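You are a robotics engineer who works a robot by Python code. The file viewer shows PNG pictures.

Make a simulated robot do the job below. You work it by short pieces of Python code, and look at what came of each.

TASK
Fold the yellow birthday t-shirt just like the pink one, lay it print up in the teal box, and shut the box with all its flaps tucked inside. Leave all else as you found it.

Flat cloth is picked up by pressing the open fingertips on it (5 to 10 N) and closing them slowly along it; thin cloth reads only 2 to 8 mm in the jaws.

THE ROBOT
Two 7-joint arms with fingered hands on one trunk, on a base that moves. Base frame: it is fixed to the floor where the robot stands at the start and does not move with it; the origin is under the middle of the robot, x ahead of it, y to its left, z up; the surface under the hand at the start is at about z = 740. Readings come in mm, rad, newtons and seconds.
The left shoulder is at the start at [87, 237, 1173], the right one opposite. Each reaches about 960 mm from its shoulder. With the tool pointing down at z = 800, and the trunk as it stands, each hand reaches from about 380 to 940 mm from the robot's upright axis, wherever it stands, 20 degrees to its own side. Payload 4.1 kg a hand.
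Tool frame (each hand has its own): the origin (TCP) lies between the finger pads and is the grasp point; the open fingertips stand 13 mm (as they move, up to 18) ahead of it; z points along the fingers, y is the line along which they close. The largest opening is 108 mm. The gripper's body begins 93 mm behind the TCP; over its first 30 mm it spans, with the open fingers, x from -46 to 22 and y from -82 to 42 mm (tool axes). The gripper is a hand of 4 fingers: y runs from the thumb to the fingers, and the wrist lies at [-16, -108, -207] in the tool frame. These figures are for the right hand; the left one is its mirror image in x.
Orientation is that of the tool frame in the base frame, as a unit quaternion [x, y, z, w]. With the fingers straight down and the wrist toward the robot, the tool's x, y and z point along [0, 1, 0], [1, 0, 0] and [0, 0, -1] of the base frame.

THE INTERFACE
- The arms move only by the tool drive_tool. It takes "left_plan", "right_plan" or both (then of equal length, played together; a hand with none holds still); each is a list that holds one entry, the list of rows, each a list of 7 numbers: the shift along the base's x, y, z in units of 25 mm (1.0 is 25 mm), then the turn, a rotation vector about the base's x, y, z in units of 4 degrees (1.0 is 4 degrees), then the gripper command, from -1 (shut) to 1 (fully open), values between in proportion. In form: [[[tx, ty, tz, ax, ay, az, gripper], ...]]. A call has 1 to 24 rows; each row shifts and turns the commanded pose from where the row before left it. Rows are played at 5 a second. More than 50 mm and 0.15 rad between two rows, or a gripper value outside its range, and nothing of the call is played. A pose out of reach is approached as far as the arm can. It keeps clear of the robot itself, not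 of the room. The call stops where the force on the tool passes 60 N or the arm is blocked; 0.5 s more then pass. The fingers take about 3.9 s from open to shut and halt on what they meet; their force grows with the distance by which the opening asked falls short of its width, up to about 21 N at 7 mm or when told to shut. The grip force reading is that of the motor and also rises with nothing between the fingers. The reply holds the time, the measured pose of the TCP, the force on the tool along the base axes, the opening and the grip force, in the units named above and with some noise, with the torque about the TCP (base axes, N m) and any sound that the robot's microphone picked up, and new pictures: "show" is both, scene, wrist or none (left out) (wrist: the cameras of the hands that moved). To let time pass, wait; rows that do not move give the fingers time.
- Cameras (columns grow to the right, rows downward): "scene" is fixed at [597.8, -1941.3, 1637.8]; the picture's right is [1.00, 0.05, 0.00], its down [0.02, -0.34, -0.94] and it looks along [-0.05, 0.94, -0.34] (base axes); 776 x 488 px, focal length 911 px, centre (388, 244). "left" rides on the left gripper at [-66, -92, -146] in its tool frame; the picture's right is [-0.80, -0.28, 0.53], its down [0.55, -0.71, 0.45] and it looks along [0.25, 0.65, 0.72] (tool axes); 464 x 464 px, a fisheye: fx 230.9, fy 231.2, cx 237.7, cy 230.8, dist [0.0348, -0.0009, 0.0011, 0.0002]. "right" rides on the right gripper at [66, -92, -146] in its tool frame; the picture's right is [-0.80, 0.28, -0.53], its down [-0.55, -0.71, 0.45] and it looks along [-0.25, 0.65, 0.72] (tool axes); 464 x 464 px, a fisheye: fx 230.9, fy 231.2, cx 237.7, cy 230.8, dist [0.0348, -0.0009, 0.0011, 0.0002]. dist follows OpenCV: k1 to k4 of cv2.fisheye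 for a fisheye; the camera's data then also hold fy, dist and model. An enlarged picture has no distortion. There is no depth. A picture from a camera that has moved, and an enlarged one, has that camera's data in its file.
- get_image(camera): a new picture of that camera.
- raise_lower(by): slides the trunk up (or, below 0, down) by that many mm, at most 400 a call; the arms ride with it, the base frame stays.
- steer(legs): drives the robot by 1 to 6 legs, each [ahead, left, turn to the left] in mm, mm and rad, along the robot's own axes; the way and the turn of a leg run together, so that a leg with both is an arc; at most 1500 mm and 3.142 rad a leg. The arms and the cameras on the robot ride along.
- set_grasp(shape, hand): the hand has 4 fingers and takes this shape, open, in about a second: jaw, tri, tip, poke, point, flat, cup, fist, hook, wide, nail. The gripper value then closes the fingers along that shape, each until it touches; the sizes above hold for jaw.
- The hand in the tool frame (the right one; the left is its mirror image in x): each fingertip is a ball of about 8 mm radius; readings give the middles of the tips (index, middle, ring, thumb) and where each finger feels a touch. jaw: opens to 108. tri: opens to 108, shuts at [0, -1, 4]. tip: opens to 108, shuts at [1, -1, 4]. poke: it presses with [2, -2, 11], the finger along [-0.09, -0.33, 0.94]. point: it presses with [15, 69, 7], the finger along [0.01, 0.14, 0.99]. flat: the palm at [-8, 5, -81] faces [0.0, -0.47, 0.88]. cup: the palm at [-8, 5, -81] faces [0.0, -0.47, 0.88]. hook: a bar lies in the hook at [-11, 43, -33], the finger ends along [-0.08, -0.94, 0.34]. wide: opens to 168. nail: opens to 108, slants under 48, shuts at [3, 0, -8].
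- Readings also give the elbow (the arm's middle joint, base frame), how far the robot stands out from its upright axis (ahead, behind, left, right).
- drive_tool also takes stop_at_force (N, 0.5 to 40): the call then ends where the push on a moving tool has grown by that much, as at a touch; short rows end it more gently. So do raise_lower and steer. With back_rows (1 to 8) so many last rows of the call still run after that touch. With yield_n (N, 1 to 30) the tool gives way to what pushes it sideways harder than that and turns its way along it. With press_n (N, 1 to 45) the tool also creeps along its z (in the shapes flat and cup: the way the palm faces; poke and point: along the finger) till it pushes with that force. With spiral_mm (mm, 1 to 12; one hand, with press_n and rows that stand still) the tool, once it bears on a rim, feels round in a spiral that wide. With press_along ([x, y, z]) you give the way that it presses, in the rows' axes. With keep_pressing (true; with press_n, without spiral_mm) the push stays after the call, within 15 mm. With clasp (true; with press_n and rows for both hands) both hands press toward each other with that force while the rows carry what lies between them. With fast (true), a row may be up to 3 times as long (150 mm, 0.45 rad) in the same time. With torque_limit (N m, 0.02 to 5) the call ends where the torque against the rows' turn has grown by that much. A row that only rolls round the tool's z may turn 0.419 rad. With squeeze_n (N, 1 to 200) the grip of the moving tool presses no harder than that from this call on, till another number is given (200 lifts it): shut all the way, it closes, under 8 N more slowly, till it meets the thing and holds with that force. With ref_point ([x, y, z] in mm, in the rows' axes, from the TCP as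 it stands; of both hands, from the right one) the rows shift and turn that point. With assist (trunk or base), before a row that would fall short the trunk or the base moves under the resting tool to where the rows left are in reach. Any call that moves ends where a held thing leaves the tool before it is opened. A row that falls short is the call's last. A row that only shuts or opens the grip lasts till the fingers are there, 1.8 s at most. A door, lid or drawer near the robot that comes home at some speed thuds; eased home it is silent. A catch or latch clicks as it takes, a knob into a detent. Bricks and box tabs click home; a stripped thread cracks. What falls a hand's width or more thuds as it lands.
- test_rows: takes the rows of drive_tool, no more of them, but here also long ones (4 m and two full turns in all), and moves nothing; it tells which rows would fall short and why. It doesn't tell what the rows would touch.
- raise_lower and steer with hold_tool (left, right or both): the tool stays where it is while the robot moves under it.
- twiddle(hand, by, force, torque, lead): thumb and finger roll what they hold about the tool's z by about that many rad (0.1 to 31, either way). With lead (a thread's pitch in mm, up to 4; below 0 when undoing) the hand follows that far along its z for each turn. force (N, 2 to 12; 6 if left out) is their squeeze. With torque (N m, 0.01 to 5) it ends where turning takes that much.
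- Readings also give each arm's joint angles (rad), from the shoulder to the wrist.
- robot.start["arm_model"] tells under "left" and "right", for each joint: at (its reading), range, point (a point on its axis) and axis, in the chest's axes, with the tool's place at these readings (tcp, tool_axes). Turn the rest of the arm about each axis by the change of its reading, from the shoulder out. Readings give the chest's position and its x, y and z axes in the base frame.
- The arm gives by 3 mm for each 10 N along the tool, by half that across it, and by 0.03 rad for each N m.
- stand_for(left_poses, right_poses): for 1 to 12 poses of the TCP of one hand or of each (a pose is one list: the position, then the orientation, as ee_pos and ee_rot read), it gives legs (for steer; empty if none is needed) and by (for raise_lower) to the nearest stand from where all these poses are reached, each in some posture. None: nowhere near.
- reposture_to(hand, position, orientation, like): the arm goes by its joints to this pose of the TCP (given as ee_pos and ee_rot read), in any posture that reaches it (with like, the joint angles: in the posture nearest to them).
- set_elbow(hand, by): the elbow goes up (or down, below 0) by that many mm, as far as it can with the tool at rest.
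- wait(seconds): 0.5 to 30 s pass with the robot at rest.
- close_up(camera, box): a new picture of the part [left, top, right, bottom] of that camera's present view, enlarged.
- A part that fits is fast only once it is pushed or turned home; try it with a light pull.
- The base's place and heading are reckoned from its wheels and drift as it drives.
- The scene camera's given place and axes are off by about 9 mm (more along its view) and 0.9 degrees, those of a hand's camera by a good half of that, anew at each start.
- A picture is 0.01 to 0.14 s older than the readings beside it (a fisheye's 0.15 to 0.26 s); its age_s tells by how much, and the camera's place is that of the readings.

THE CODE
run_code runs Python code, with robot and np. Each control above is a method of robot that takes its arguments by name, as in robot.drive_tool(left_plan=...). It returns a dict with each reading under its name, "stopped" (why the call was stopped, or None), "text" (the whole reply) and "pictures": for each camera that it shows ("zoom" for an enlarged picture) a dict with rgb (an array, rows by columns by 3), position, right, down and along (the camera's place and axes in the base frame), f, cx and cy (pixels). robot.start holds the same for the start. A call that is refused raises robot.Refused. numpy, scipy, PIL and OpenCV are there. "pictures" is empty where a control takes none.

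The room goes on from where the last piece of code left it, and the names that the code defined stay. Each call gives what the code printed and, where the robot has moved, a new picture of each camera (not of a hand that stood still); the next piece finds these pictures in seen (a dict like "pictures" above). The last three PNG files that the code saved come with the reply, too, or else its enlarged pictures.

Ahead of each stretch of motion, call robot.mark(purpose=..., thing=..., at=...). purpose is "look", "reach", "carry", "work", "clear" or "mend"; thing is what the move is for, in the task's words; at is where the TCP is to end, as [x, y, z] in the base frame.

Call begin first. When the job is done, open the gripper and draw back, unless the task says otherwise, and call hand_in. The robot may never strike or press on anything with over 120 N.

Request:
begin()

```text
The code runs in /workdir/runs/start0.
t: 0.0
left_ee_pos: [552.0, 106.5, 894.6]
left_ee_rot: [0.706, 0.708, -0.001, -0.001]
left_wrist_force: [0.0, 0.0, 0.0]
left_wrist_torque: [0.0, 0.0, 0.0]
left_width: 107.6
left_grip_force: 0.1
left_shape: jaw
left_fingertips: [[-9.1, 60.6, 3.8], [10.0, 62.6, 3.9], [28.8, 61.6, 0.3], [6.4, -61.1, 1.5]]
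left_joint angles: [0.925, 0.808, -1.124, 2.339, 0.538, -1.707, 1.525]
left_elbow: [374.0, 450.0, 1031.0]
right_ee_pos: [562.2, -308.2, 937.4]
right_ee_rot: [0.707, 0.707, -0.001, -0.001]
right_wrist_force: [0.0, 0.0, 0.0]
right_wrist_torque: [0.0, 0.0, 0.0]
right_width: 107.9
right_grip_force: 0.0
right_shape: jaw
right_fingertips: [[9.2, 60.9, 3.8], [-10.1, 61.7, 3.7], [-28.3, 61.4, -0.4], [-7.1, -60.4, 1.3]]
right_joint angles: [0.428, 0.878, -0.291, 2.344, 0.674, -1.728, 0.846]
right_elbow: [242.0, -515.0, 955.0]
trunk travel left (down, up): [-671.0, 269.0]
robot x, y, heading: [-2.3, 0.9, 0.001]
stands out: [640.0, 290.0, 520.0, 600.0]
chest position: [4.2, -0.6, 1164.3]
chest axes: [[1.0, 0.0, -0.0036], [0.0, 1.0, 0.0006], [0.0036, -0.0006, 1.0]]
at 0 s; pictures: scene, right, left
```

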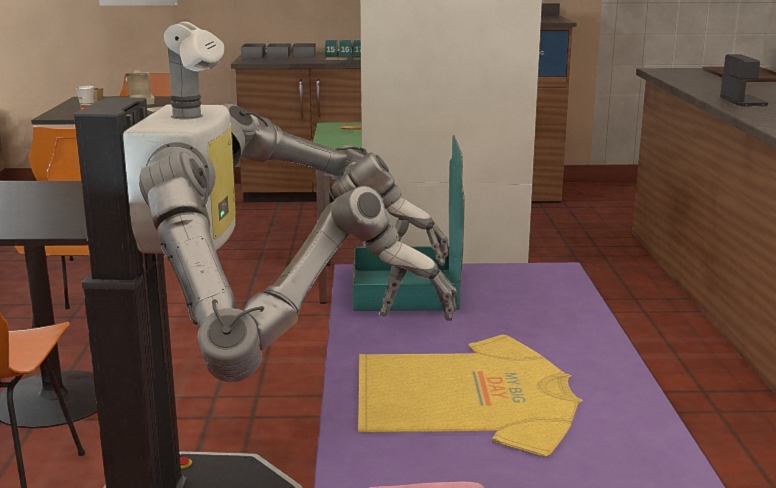

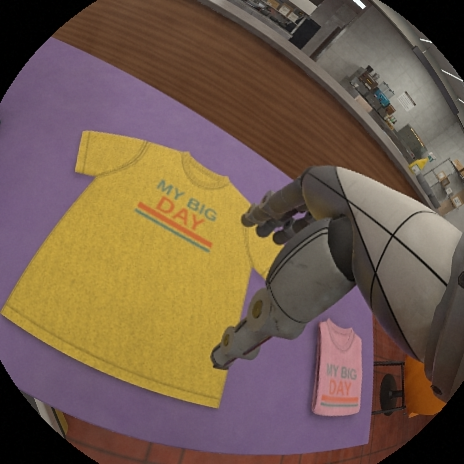

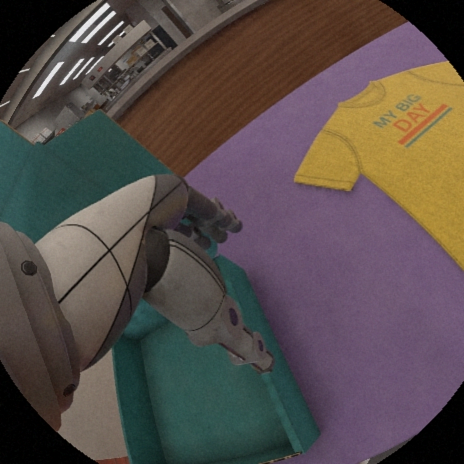

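```python
import numpy as np, cv2, json
from PIL import Image
print(robot.start.keys())
for k,v in robot.start['pictures'].items():
    print(k,{a:(b if a!='rgb' else b.shape) for a,b in v.items()})
print(robot.start['text'])
print(robot.start['arm_model'])
z=robot.close_up(camera='scene',box=[320,120,560,330])
print({a:(b if a!='rgb' else b.shape) for a,b in z['pictures']['zoom'].items()})
z2=robot.close_up(camera='right',box=[290,300,390,430])
z3=robot.close_up(camera='scene',box=[330,300,630,488])
```

```text
dict_keys(['stopped', 'text', 't', 'left_ee_pos', 'left_ee_rot', 'left_wrist_force', 'left_wrist_torque', 'left_width', 'left_grip_force', 'left_shape', 'left_fingertips', 'left_joint angles', 'left_elbow', 'right_ee_pos', 'right_ee_rot', 'right_wrist_force', 'right_wrist_torque', 'right_width', 'right_grip_force', 'right_shape', 'right_fingertips', 'right_joint angles', 'right_elbow', 'trunk travel left (down, up)', 'robot x, y, heading', 'stands out', 'chest position', 'chest axes', 'pictures', 'arm_model'])
scene {'position': array([  597.8, -1941.3,  1637.8]), 'right': array([0.9986, 0.0531, 0.    ]), 'down': array([ 0.0182, -0.3424, -0.9394]), 'along': array([-0.0499,  0.9381, -0.3428]), 'f': 910.6, 'cx': 388.0, 'cy': 244.0, 'age_s': 0.046, 'rgb': (488, 776, 3)}
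right {'position': array([ 470.1, -242.7, 1083. ]), 'right': array([ 0.2846, -0.7984,  0.5306]), 'down': array([-0.7073, -0.5486, -0.4459]), 'along': array([ 0.6471, -0.2483, -0.7208]), 'f': 230.9, 'cx': 237.7, 'cy': 230.8, 'fy': 231.2, 'dist': array([ 0.0348, -0.0009,  0.0011,  0.0002]), 'model': 'fisheye', 'age_s': 0.219, 'rgb': (464, 464, 3)}
left {'position': array([ 459. ,   41. , 1039.7]), 'right': array([-0.2835, -0.798 , -0.5319]), 'down': array([-0.7073,  0.5486, -0.446 ]), 'along': array([ 0.6476,  0.2498, -0.7199]), 'f': 230.9, 'cx': 237.7, 'cy': 230.8, 'fy': 231.2, 'dist': array([ 0.0348, -0.0009,  0.0011,  0.0002]), 'model': 'fisheye', 'age_s': 0.239, 'rgb': (464, 464, 3)}
t: 0.0
left_ee_pos: [552.0, 106.5, 894.6]
left_ee_rot: [0.706, 0.708, -0.001, -0.001]
left_wrist_force: [0.0, 0.0, 0.0]
left_wrist_torque: [0.0, 0.0, 0.0]
left_width: 107.6
left_grip_force: 0.1
left_shape: jaw
left_fingertips: [[-9.1, 60.6, 3.8], [10.0, 62.6, 3.9], [28.8, 61.6, 0.3], [6.4, -61.1, 1.5]]
left_joint angles: [0.925, 0.808, -1.124, 2.339, 0.538, -1.707, 1.525]
left_elbow: [374.0, 450.0, 1031.0]
right_ee_pos: [562.2, -308.2, 937.4]
right_ee_rot: [0.707, 0.707, -0.001, -0.001]
right_wrist_force: [0.0, 0.0, 0.0]
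right_wrist_torque: [0.0, 0.0, 0.0]
right_width: 107.9
right_grip_force: 0.0
right_shape: jaw
right_fingertips: [[9.2, 60.9, 3.8], [-10.1, 61.7, 3.7], [-28.3, 61.4, -0.4], [-7.1, -60.4, 1.3]]
right_joint angles: [0.428, 0.878, -0.291, 2.344, 0.674, -1.728, 0.846]
right_elbow: [242.0, -515.0, 955.0]
trunk travel left (down, up): [-671.0, 269.0]
robot x, y, heading: [-2.3, 0.9, 0.001]
stands out: [640.0, 290.0, 520.0, 600.0]
chest position: [4.2, -0.6, 1164.3]
chest axes: [[1.0, 0.0, -0.0036], [0.0, 1.0, 0.0006], [0.0036, -0.0006, 1.0]]
{'left': {'at': [0.92485, 0.80826, -1.12417, 2.33804, 0.53809, -1.70746, 1.52455], 'range': [[-1.15192, 2.96706], [-0.40143, 2.56563], [-2.56563, 2.56563], [0.03491, 2.51327], [-2.86234, 2.86234], [-2.00713, 2.00713], [-3.00197, 3.00197]], 'point': [[65.8, 166.3, 0.4], [83.1, 237.4, 8.7], [163.4, 308.6, -32.2], [370.0, 450.3, -132.5], [394.5, 342.8, -129.5], [436.1, 123.8, -59.2], [469.4, 123.8, -103.0]], 'axis': [[0.0011, -0.9555, -0.295], [0.5991, -0.2355, 0.7652], [-0.6989, -0.6201, 0.3564], [-0.3717, -0.1107, -0.9217], [0.0453, 0.9895, -0.1371], [-0.7943, -0.0476, -0.6056], [-0.6063, 0.0003, 0.7952]], 'slides': [False, False, False, False, False, False, False], 'tcp': [545.5, 107.5, -265.6], 'tool_axes': [[-0.0009, 1.0, -0.0011], [1.0, 0.0009, 0.0056], [0.0056, -0.0011, -1.0]]}, 'right': {'at': [0.42848, 0.87703, -0.29147, 2.34363, 0.67335, -1.72857, 0.84718], 'range': [[-1.15192, 2.96706], [-0.40143, 2.56563], [-2.56563, 2.56563], [0.03491, 2.51327], [-2.86234, 2.86234], [-2.00713, 2.00713], [-3.00197, 3.00197]], 'point': [[65.8, -165.0, 0.6], [74.8, -238.0, 2.6], [115.0, -323.8, -62.3], [238.4, -514.3, -208.3], [311.9, -446.2, -162.2], [446.2, -323.2, -15.7], [479.5, -323.3, -59.5]], 'axis': [[-0.0011, -0.9552, 0.2961], [-0.9082, -0.123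, -0.4001], [0.3502, -0.7468, -0.5653], [0.0414, -0.5906, 0.8059], [0.4254, 0.7402, 0.5207], [0.5961, -0.6621, 0.4542], [0.6056, -0.0007, -0.7957]], 'slides': [False, False, False, False, False, False, False], 'tcp': [555.4, -307.2, -222.2], 'tool_axes': [[0.0004, 1.0, -0.0006], [1.0, -0.0004, 0.0048], [0.0048, -0.0006, -1.0]]}}
{'position': array([  597.8, -1941.3,  1637.8]), 'right': array([0.9986, 0.0531, 0.    ]), 'down': array([ 0.0182, -0.3424, -0.9394]), 'along': array([-0.0499,  0.9381, -0.3428]), 'f': 2116.1, 'cx': 267.2, 'cy': 288.2, 'age_s': 0.046, 'rgb': (488, 776, 3)}
at 0 s; pictures: 002_zoom.png, 003_zoom.png, 004_zoom.png
```

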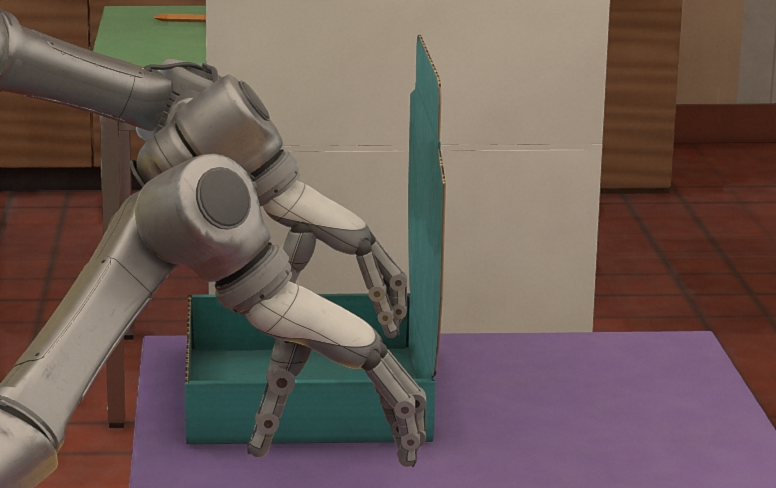

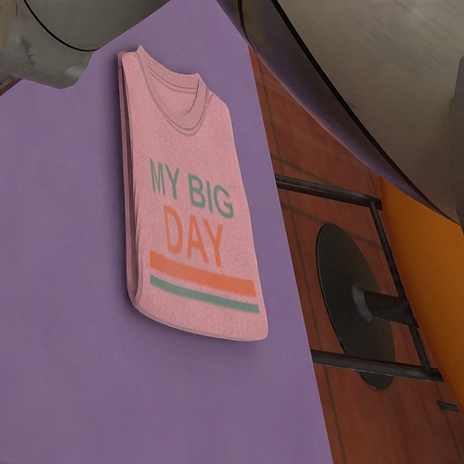

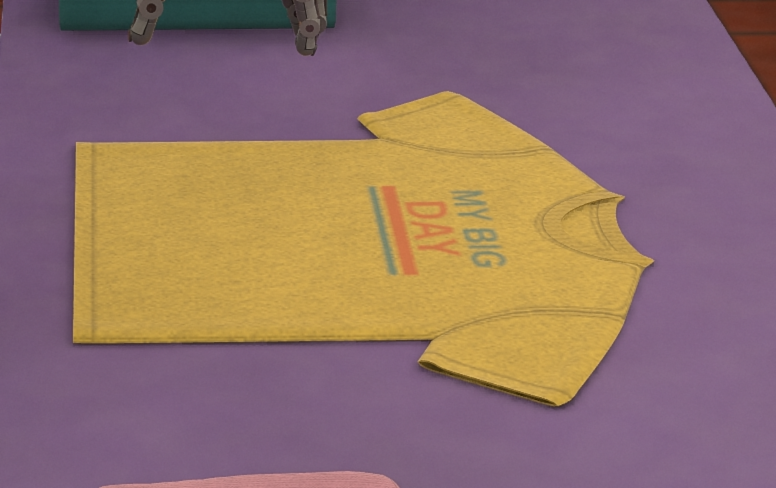

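```python
from scipy.spatial.transform import Rotation as R
def proj(p,P):
    P=np.asarray(P,float); d=P-p['position']
    x=d@p['right']; y=d@p['down']; z=d@p['along']
    if p.get('model')=='fisheye':
        r=np.hypot(x,y); th=np.arctan2(r,z); k=p['dist']
        td=th*(1+k[0]*th**2+k[1]*th**4+k[2]*th**6+k[3]*th**8)
        s=td/np.maximum(r,1e-9)
        return np.stack([p['f']*x*s+p['cx'],p['fy']*y*s+p['cy']],-1)
    z=np.where(z>1,z,np.nan)
    return np.stack([p['f']*x/z+p['cx'],p.get('fy',p['f'])*y/z+p['cy']],-1)
def ray(p,u,v):
    a=(u-p['cx'])/p['f']; b=(v-p['cy'])/p.get('fy',p['f'])
    if p.get('model')=='fisheye':
        td=np.hypot(a,b); k=p['dist']; th=td
        for i in range(20): th=td/(1+k[0]*th**2+k[1]*th**4+k[2]*th**6+k[3]*th**8)
        s=np.sin(th)/max(td,1e-9); d=a*s*p['right']+b*s*p['down']+np.cos(th)*p['along']
    else: d=a*p['right']+b*p['down']+p['along']
    return d/np.linalg.norm(d)
def hit(p,u,v,z=740,ax=2):
    d=ray(p,u,v); return p['position']+d*(z-p['position'][ax])/d[ax]
def tri(*obs):
    A=np.zeros((3,3));b=np.zeros(3)
    for p,u,v in obs:
        d=ray(p,u,v);M=np.eye(3)-np.outer(d,d);A+=M;b+=M@p['position']
    X=np.linalg.solve(A,b)
    return X,[float(np.linalg.norm(np.cross(X-p['position'],ray(p,u,v)))) for p,u,v in obs]
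def ortho(p,x0,x1,y0,y1,z=740,s=1.0,name=None,grid=50):
    # picture: up=+x, left=+y
    xs=np.arange(x1,x0,-1/s); ys=np.arange(y1,y0,-1/s)
    X,Y=np.meshgrid(xs,ys,indexing='ij')
    uv=proj(p,np.stack([X,Y,np.full_like(X,z)],-1)).astype(np.float32)
    uv=np.nan_to_num(uv,nan=-10)
    im=cv2.remap(np.ascontiguousarray(p['rgb']),uv[...,0],uv[...,1],cv2.INTER_CUBIC)
    if grid:
        ov=im.copy()
        for x in range(int(np.ceil(x0/grid))*grid,int(x1),grid):
            r=int(round((x1-x)*s)); cv2.line(ov,(0,r),(im.shape[1],r),(255,255,255),1)
        for y in range(int(np.ceil(y0/grid))*grid,int(y1),grid):
            c=int(round((y1-y)*s)); cv2.line(ov,(c,0),(c,im.shape[0]),(255,255,255),1)
        im=cv2.addWeighted(ov,0.25,im,0.75,0)
        for x in range(int(np.ceil(x0/grid))*grid,int(x1),grid):
            r=int(round((x1-x)*s)); cv2.putText(im,str(x),(0,r),0,0.35,(255,255,255),1)
        for y in range(int(np.ceil(y0/grid))*grid,int(y1),grid):
            c=int(round((y1-y)*s)); cv2.putText(im,str(y),(c,10),0,0.35,(255,255,255),1)
    if name: Image.fromarray(im).save(name)
    return im
S0=robot.start['pictures']
ortho(S0['scene'],350,1150,-950,550,s=0.8,name='o1.png')
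ortho(S0['right'],350,1150,-1050,450,s=0.8,name='o2.png')
ortho(S0['left'],350,1150,-750,750,s=0.8,name='o3.png')
```

```text
at 0 s; pictures: o1.png, o2.png, o3.png
```

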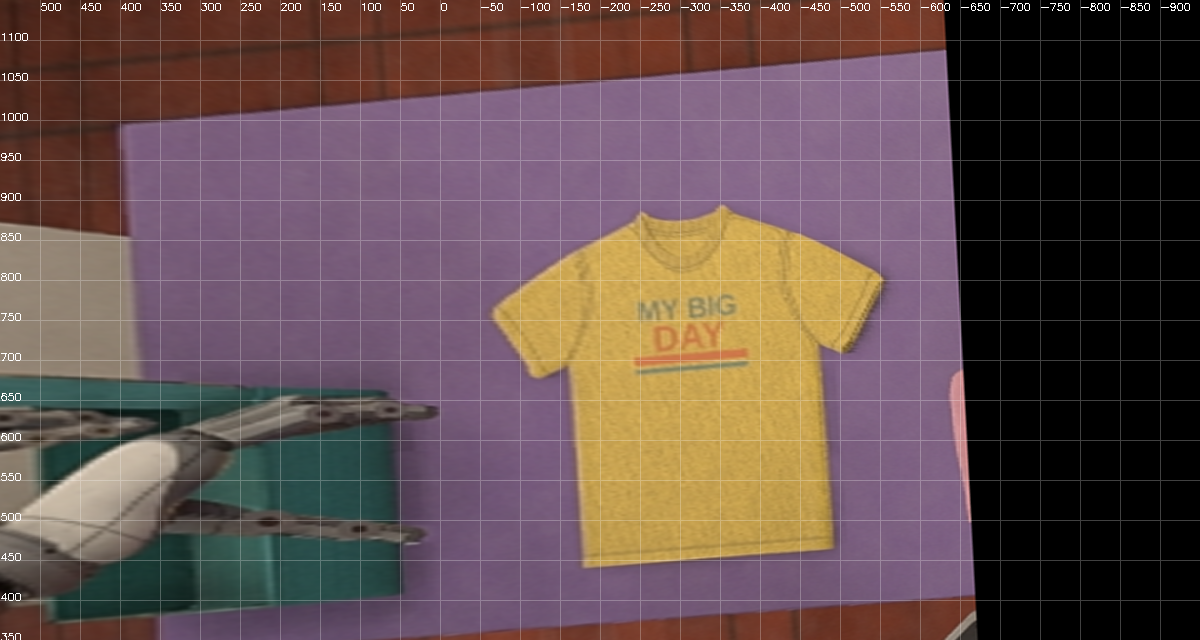

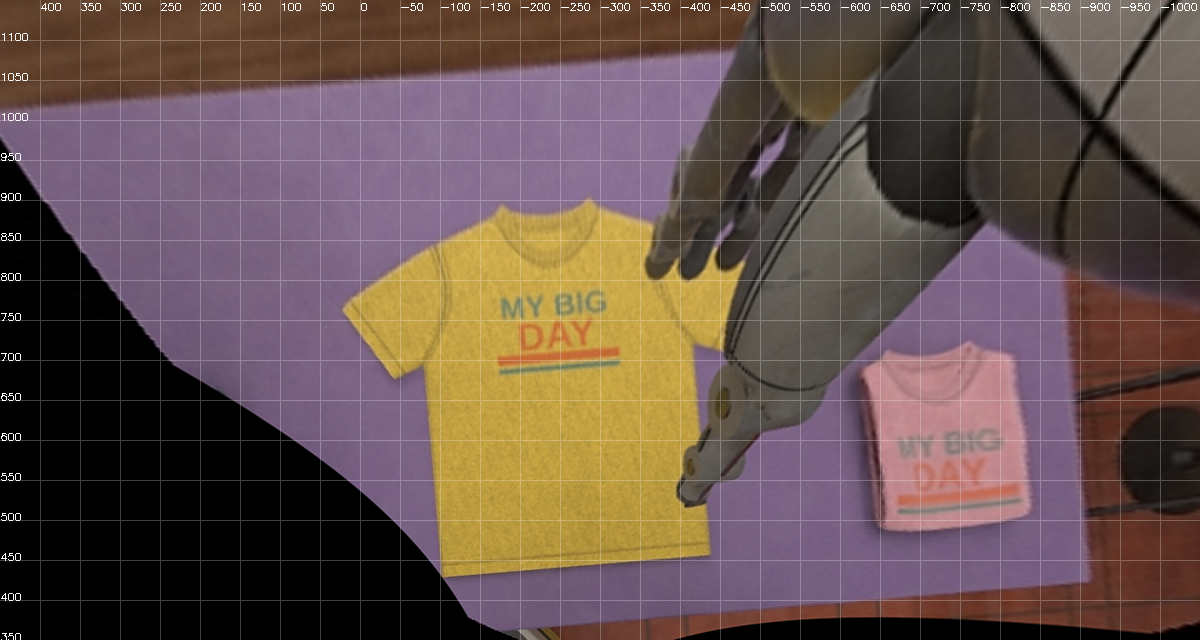

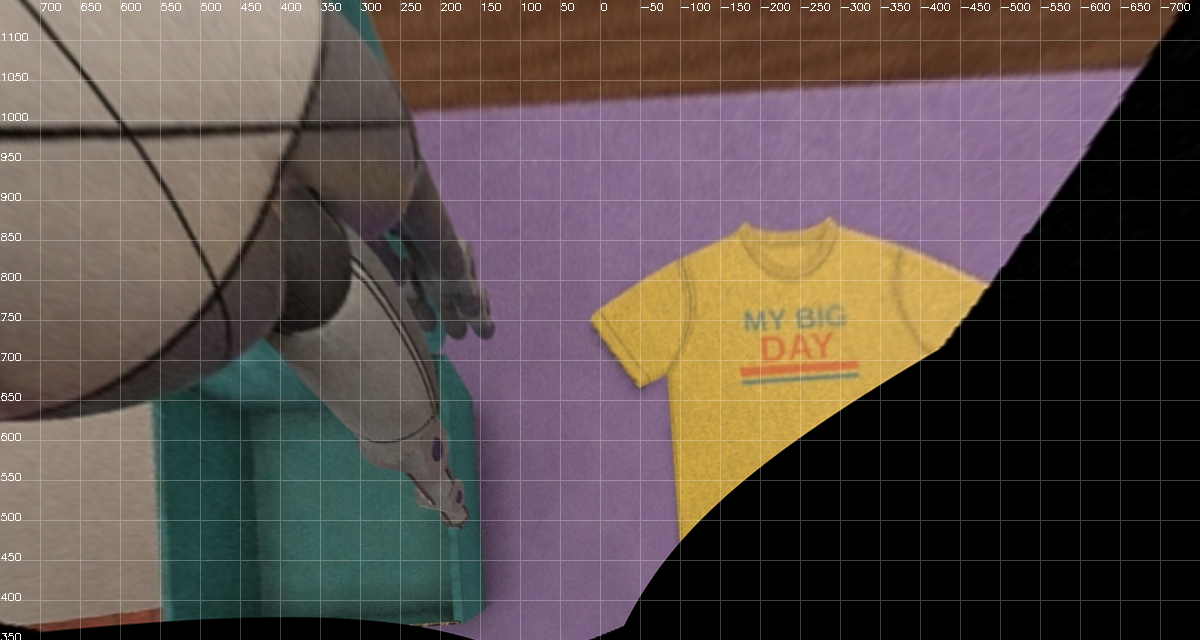

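```python
def cu(cam,box):
    return robot.close_up(camera=cam,box=list(box))['pictures']['zoom']
def save(p,name,scale=1):
    im=p['rgb'] if isinstance(p,dict) else p
    if scale!=1: im=cv2.resize(im,None,fx=scale,fy=scale,interpolation=cv2.INTER_CUBIC)
    Image.fromarray(im).save(name)
pk1=cu('right',[300,310,375,385]); pk2=cu('right',[300,355,375,430])
save(np.hstack([pk1['rgb'],pk2['rgb']]),'a.png',1.7)
bx1=cu('left',[90,230,324,464]); bx2=cu('left',[0,90,200,290])
save(np.hstack([bx1['rgb'],bx2['rgb']]),'b.png',1.7)
bs1=cu('scene',[400,125,530,207]); bs2=cu('scene',[345,235,475,317])
save(np.vstack([bs1['rgb'],bs2['rgb']]),'c.png',1.3)
```

```text
at 0 s; pictures: a.png, b.png, c.png
```

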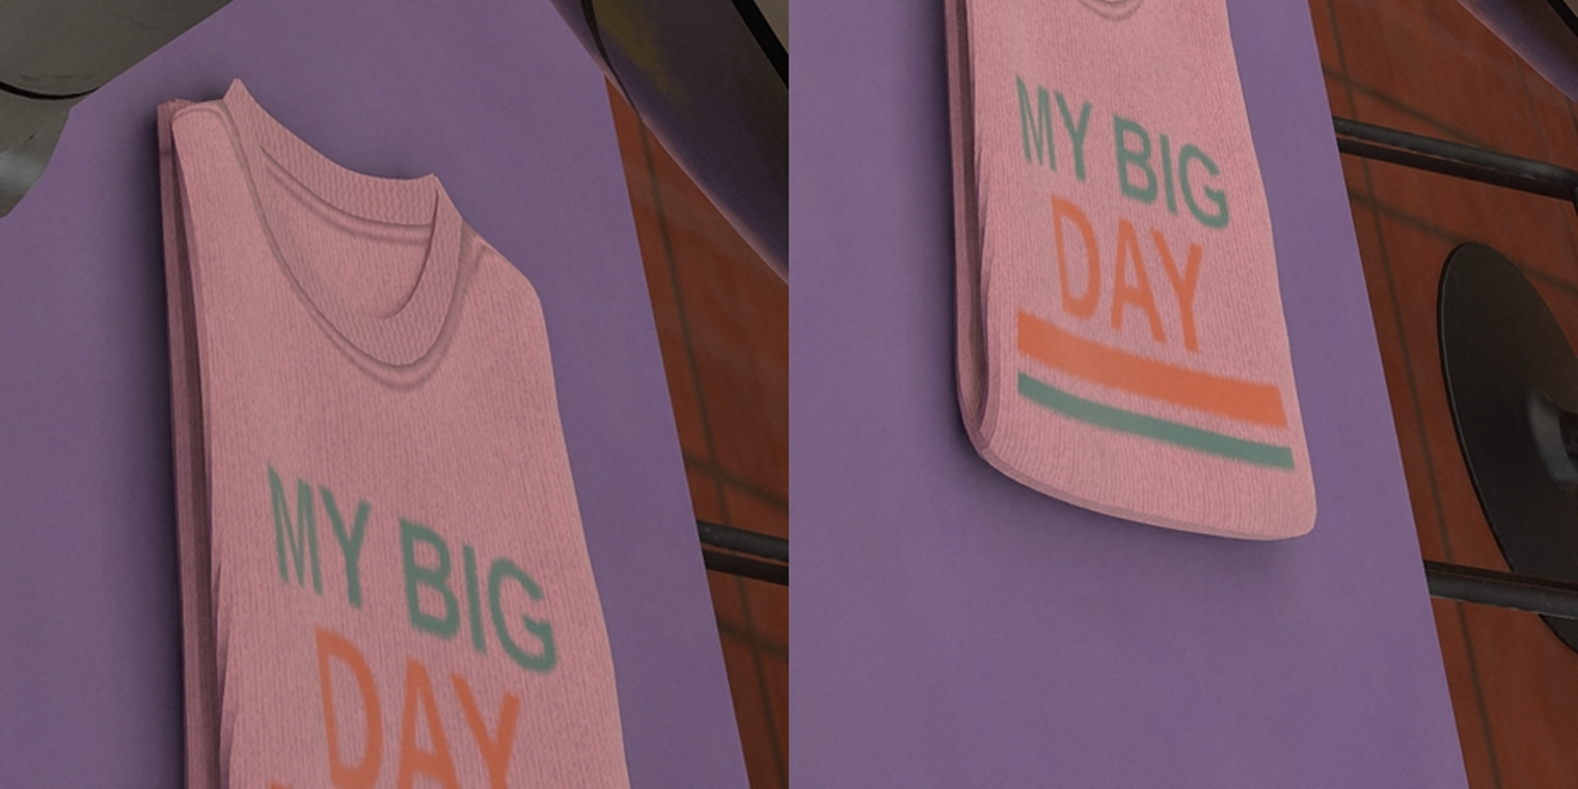

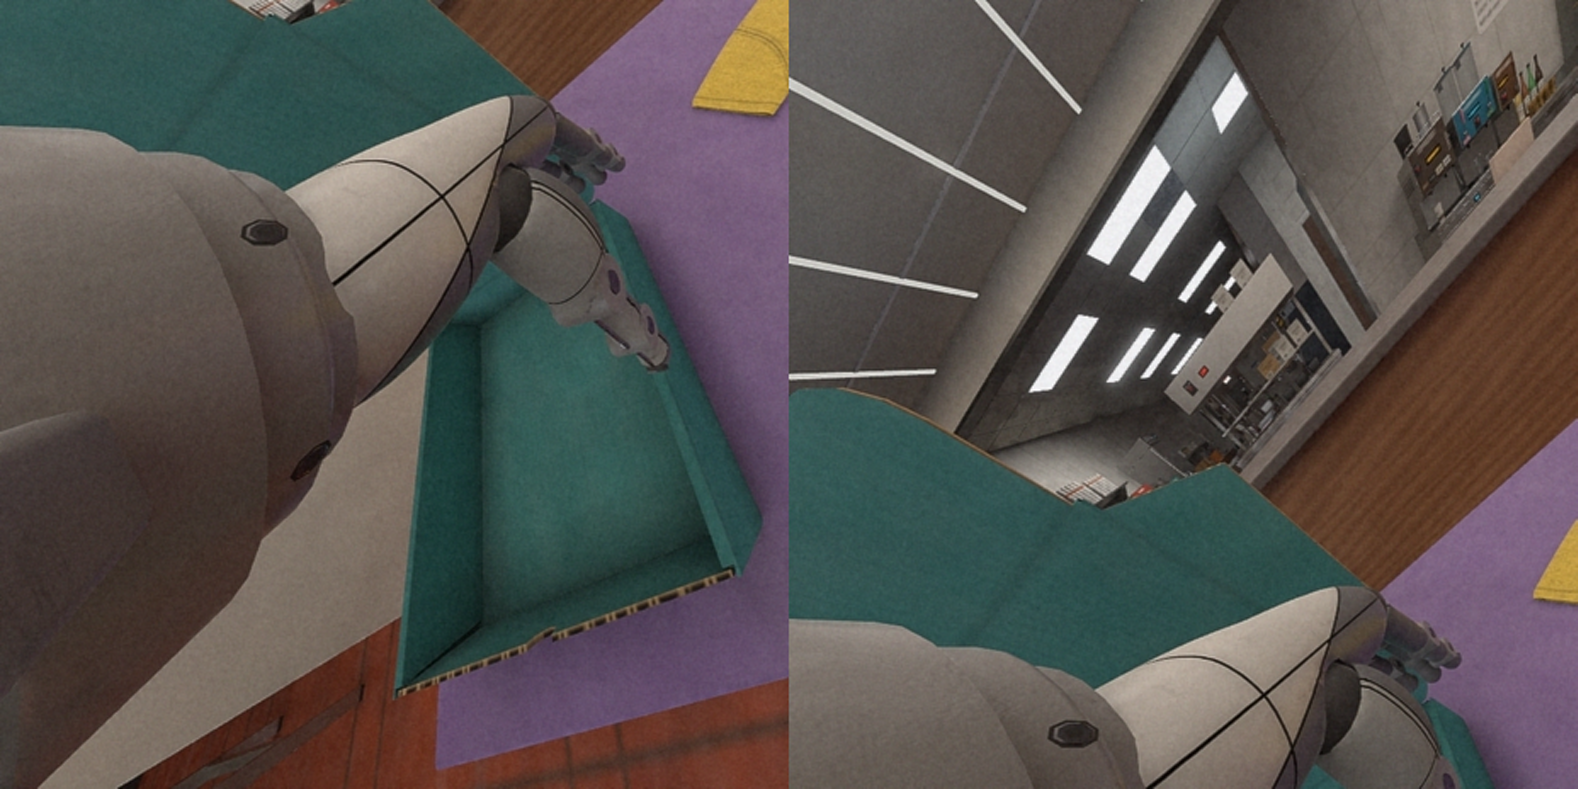

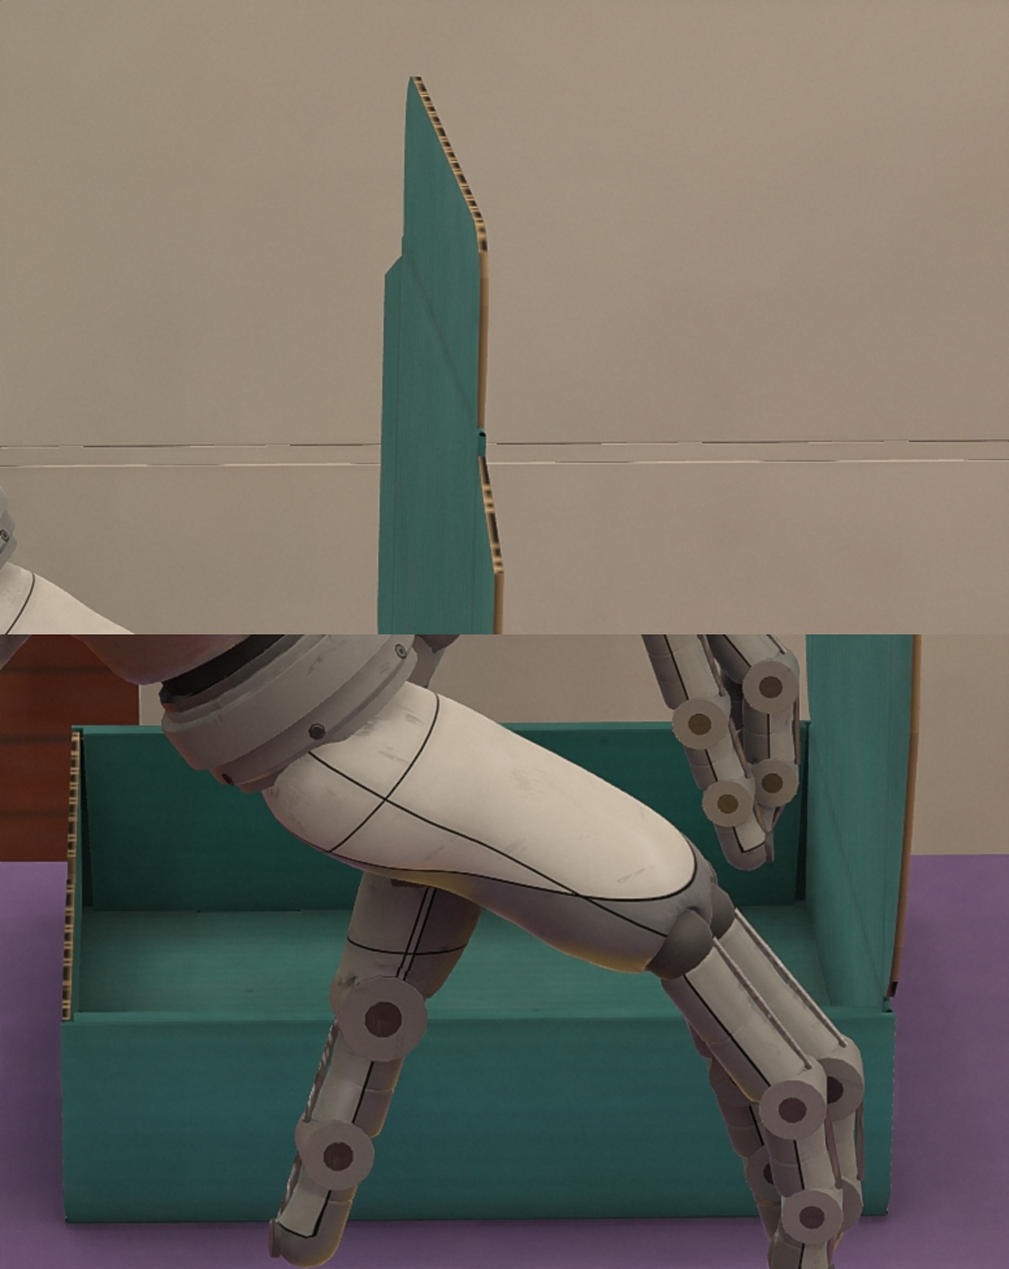

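```python
import time
t0=time.time()
y1=cu('scene',[470,385,600,467]); y2=cu('scene',[345,365,475,447]); y3=cu('scene',[345,406,490,488])
print(time.time()-t0)
save(np.vstack([y1['rgb'],y2['rgb']]),'a.png',1.3)
r1=cu('right',[160,130,240,210]); r2=cu('right',[160,340,240,420]); l1=cu('left',[290,130,370,210]); r3=cu('right',[0,270,80,350])
save(np.vstack([np.hstack([r1['rgb'],r2['rgb']]),np.hstack([l1['rgb'],r3['rgb']])]),'b.png',1.3)
save(y3,'c.png')
```

```text
1.1908183097839355
at 0 s; pictures: a.png, b.png, c.png
```

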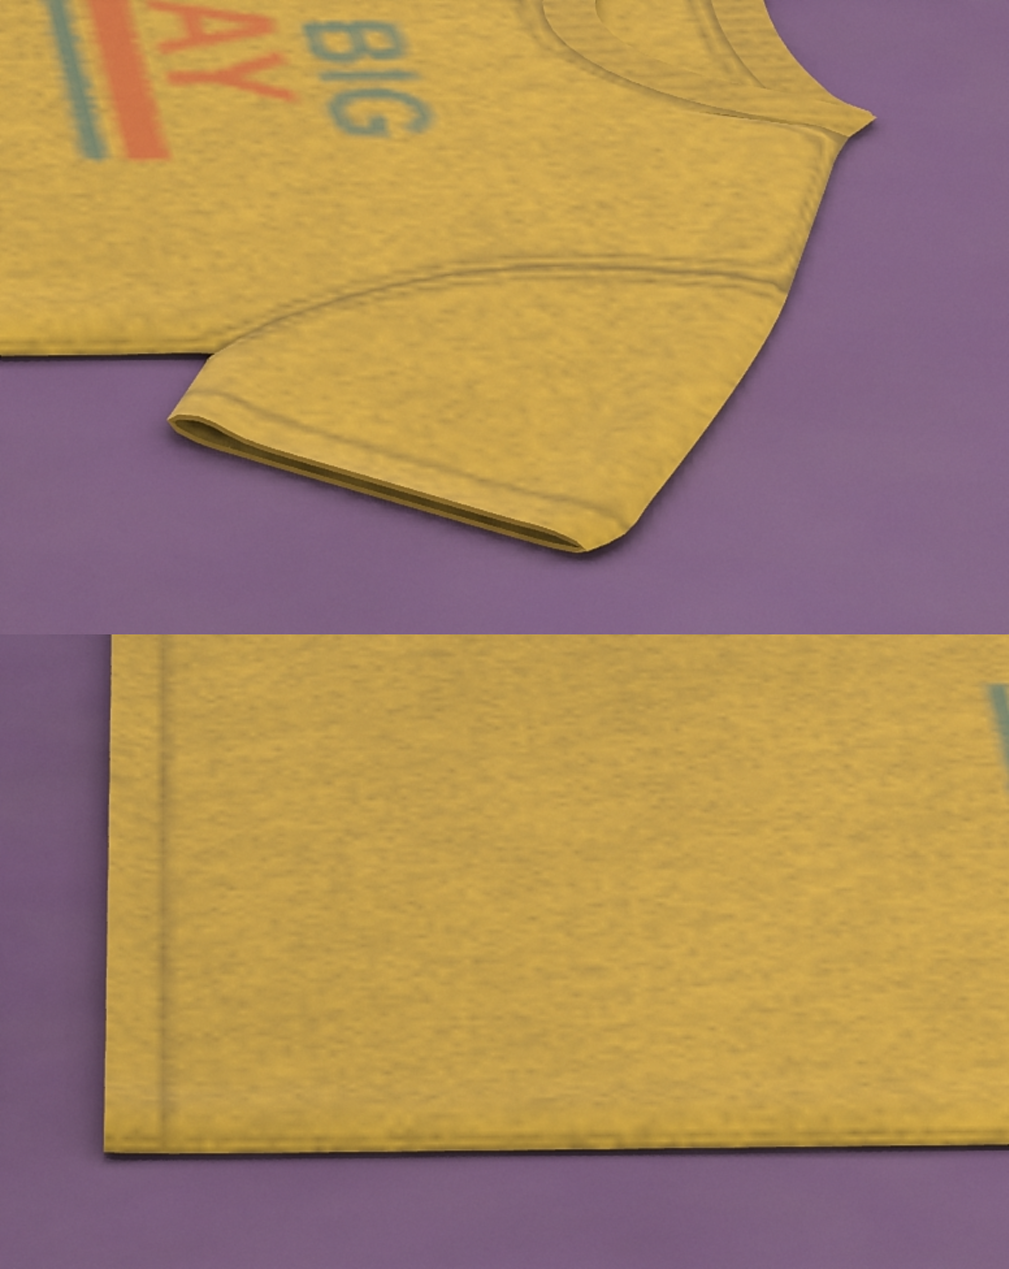

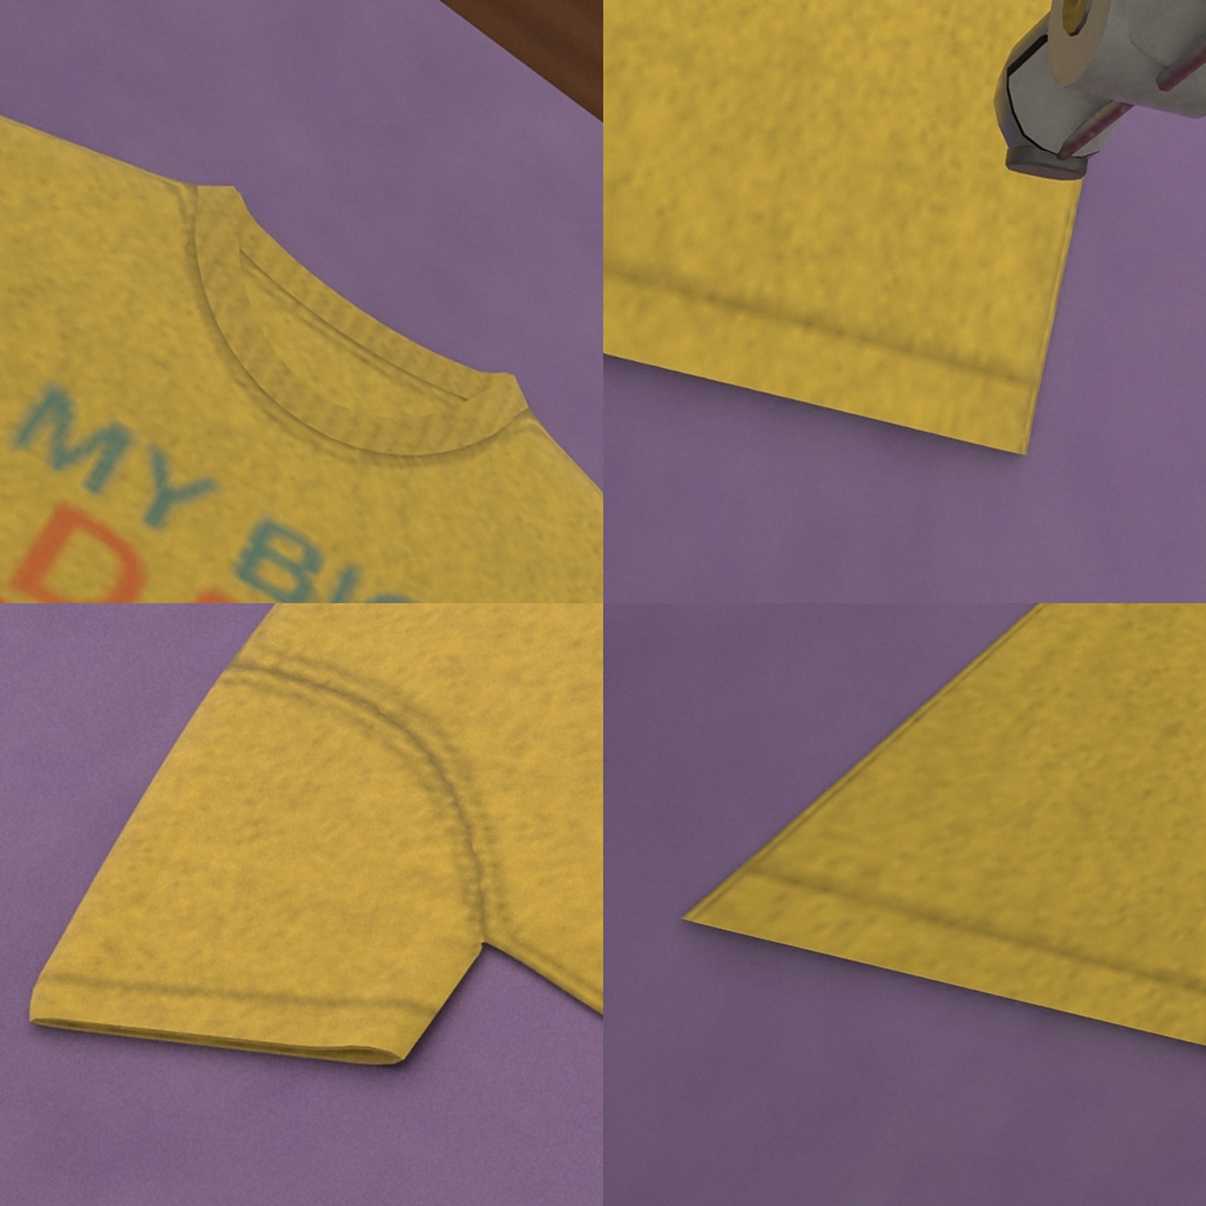

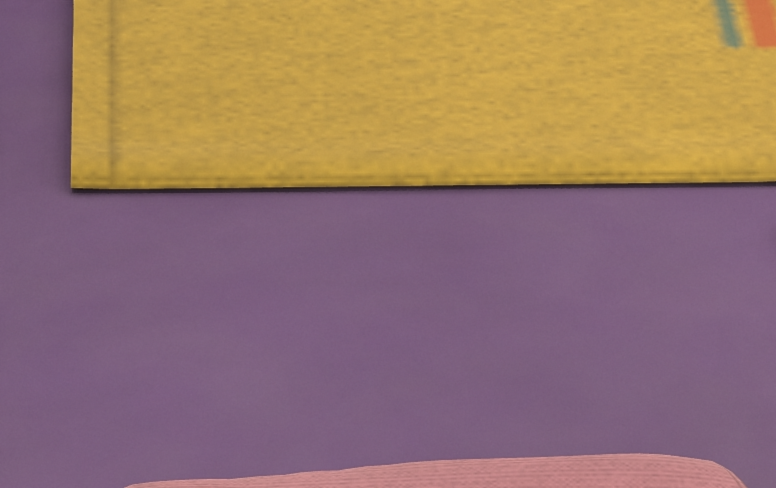

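```python
import copy,pickle
def tiles(cam,box,step):
    l,t,r,b=box; out=[]
    if cam=='scene': w,h=step,step*488/776
    else: w=h=step
    nx=max(1,int(np.ceil((r-l-w)/(w*0.85)))+1); ny=max(1,int(np.ceil((b-t-h)/(h*0.85)))+1)
    for x in np.linspace(l,max(l,r-w),nx):
        for y in np.linspace(t,max(t,b-h),ny):
            out.append(cu(cam,[float(x),float(y),float(x+w),float(y+h)]))
    return out
def sample(ts,P):
    best=np.full(P.shape[:-1],-1e9); im=np.zeros(P.shape[:-1]+(3,),np.uint8)
    for p in ts:
        uv=np.nan_to_num(proj(p,P),nan=-1e4).astype(np.float32); H,W=p['rgb'].shape[:2]
        m=np.minimum(np.minimum(uv[...,0],W-1-uv[...,0]),np.minimum(uv[...,1],H-1-uv[...,1]))
        sc=np.where(m>1,m+p['f'],-1e9)
        k=sc>best
        if k.any():
            c=cv2.remap(np.ascontiguousarray(p['rgb']),uv[...,0],uv[...,1],cv2.INTER_LINEAR)
            im[k]=c[k]; best[k]=sc[k]
    return im
def gridlines(im,x0,x1,y0,y1,s,grid):
    ov=im.copy()
    for x in range(int(np.ceil(x0/grid))*grid,int(x1),grid):
        r=int(round((x1-x)*s)); cv2.line(ov,(0,r),(im.shape[1],r),(255,255,255),1)
    for y in range(int(np.ceil(y0/grid))*grid,int(y1),grid):
        c=int(round((y1-y)*s)); cv2.line(ov,(c,0),(c,im.shape[0]),(255,255,255),1)
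    im=cv2.addWeighted(ov,0.22,im,0.78,0)
    for x in range(int(np.ceil(x0/grid))*grid,int(x1),grid):
        r=int(round((x1-x)*s)); cv2.putText(im,str(x),(0,r),0,0.4,(255,255,255),1)
    for y in range(int(np.ceil(y0/grid))*grid,int(y1),grid):
        c=int(round((y1-y)*s)); cv2.putText(im,str(y),(c,10),0,0.4,(255,255,255),1)
    return im
def orthoT(ts,x0,x1,y0,y1,z=740,s=1.0,name=None,grid=50):
    if isinstance(ts,dict): ts=[ts]
    xs=x1-np.arange(int((x1-x0)*s))/s; ys=y1-np.arange(int((y1-y0)*s))/s
    X,Y=np.meshgrid(xs,ys,indexing='ij')
    im=sample(ts,np.stack([X,Y,np.full_like(X,z)],-1))
    if grid: im=gridlines(im,x0,x1,y0,y1,s,grid)
    if name: Image.fromarray(im).save(name)
    return im
t0=time.time()
T0={'scene':tiles('scene',[300,110,776,488],160),'right':tiles('right',[0,20,400,464],110),'left':tiles('left',[90,0,464,464],110)}
print(time.time()-t0,{k:len(v) for k,v in T0.items()})
for k,n in zip(T0,'abc'):
    orthoT(T0[k],400,950,-600,60,z=744,s=2,name=n+'.png')
```

```text
25.662741899490356 {'scene': 20, 'right': 25, 'left': 20}
at 0 s; pictures: a.png, b.png, c.png
```

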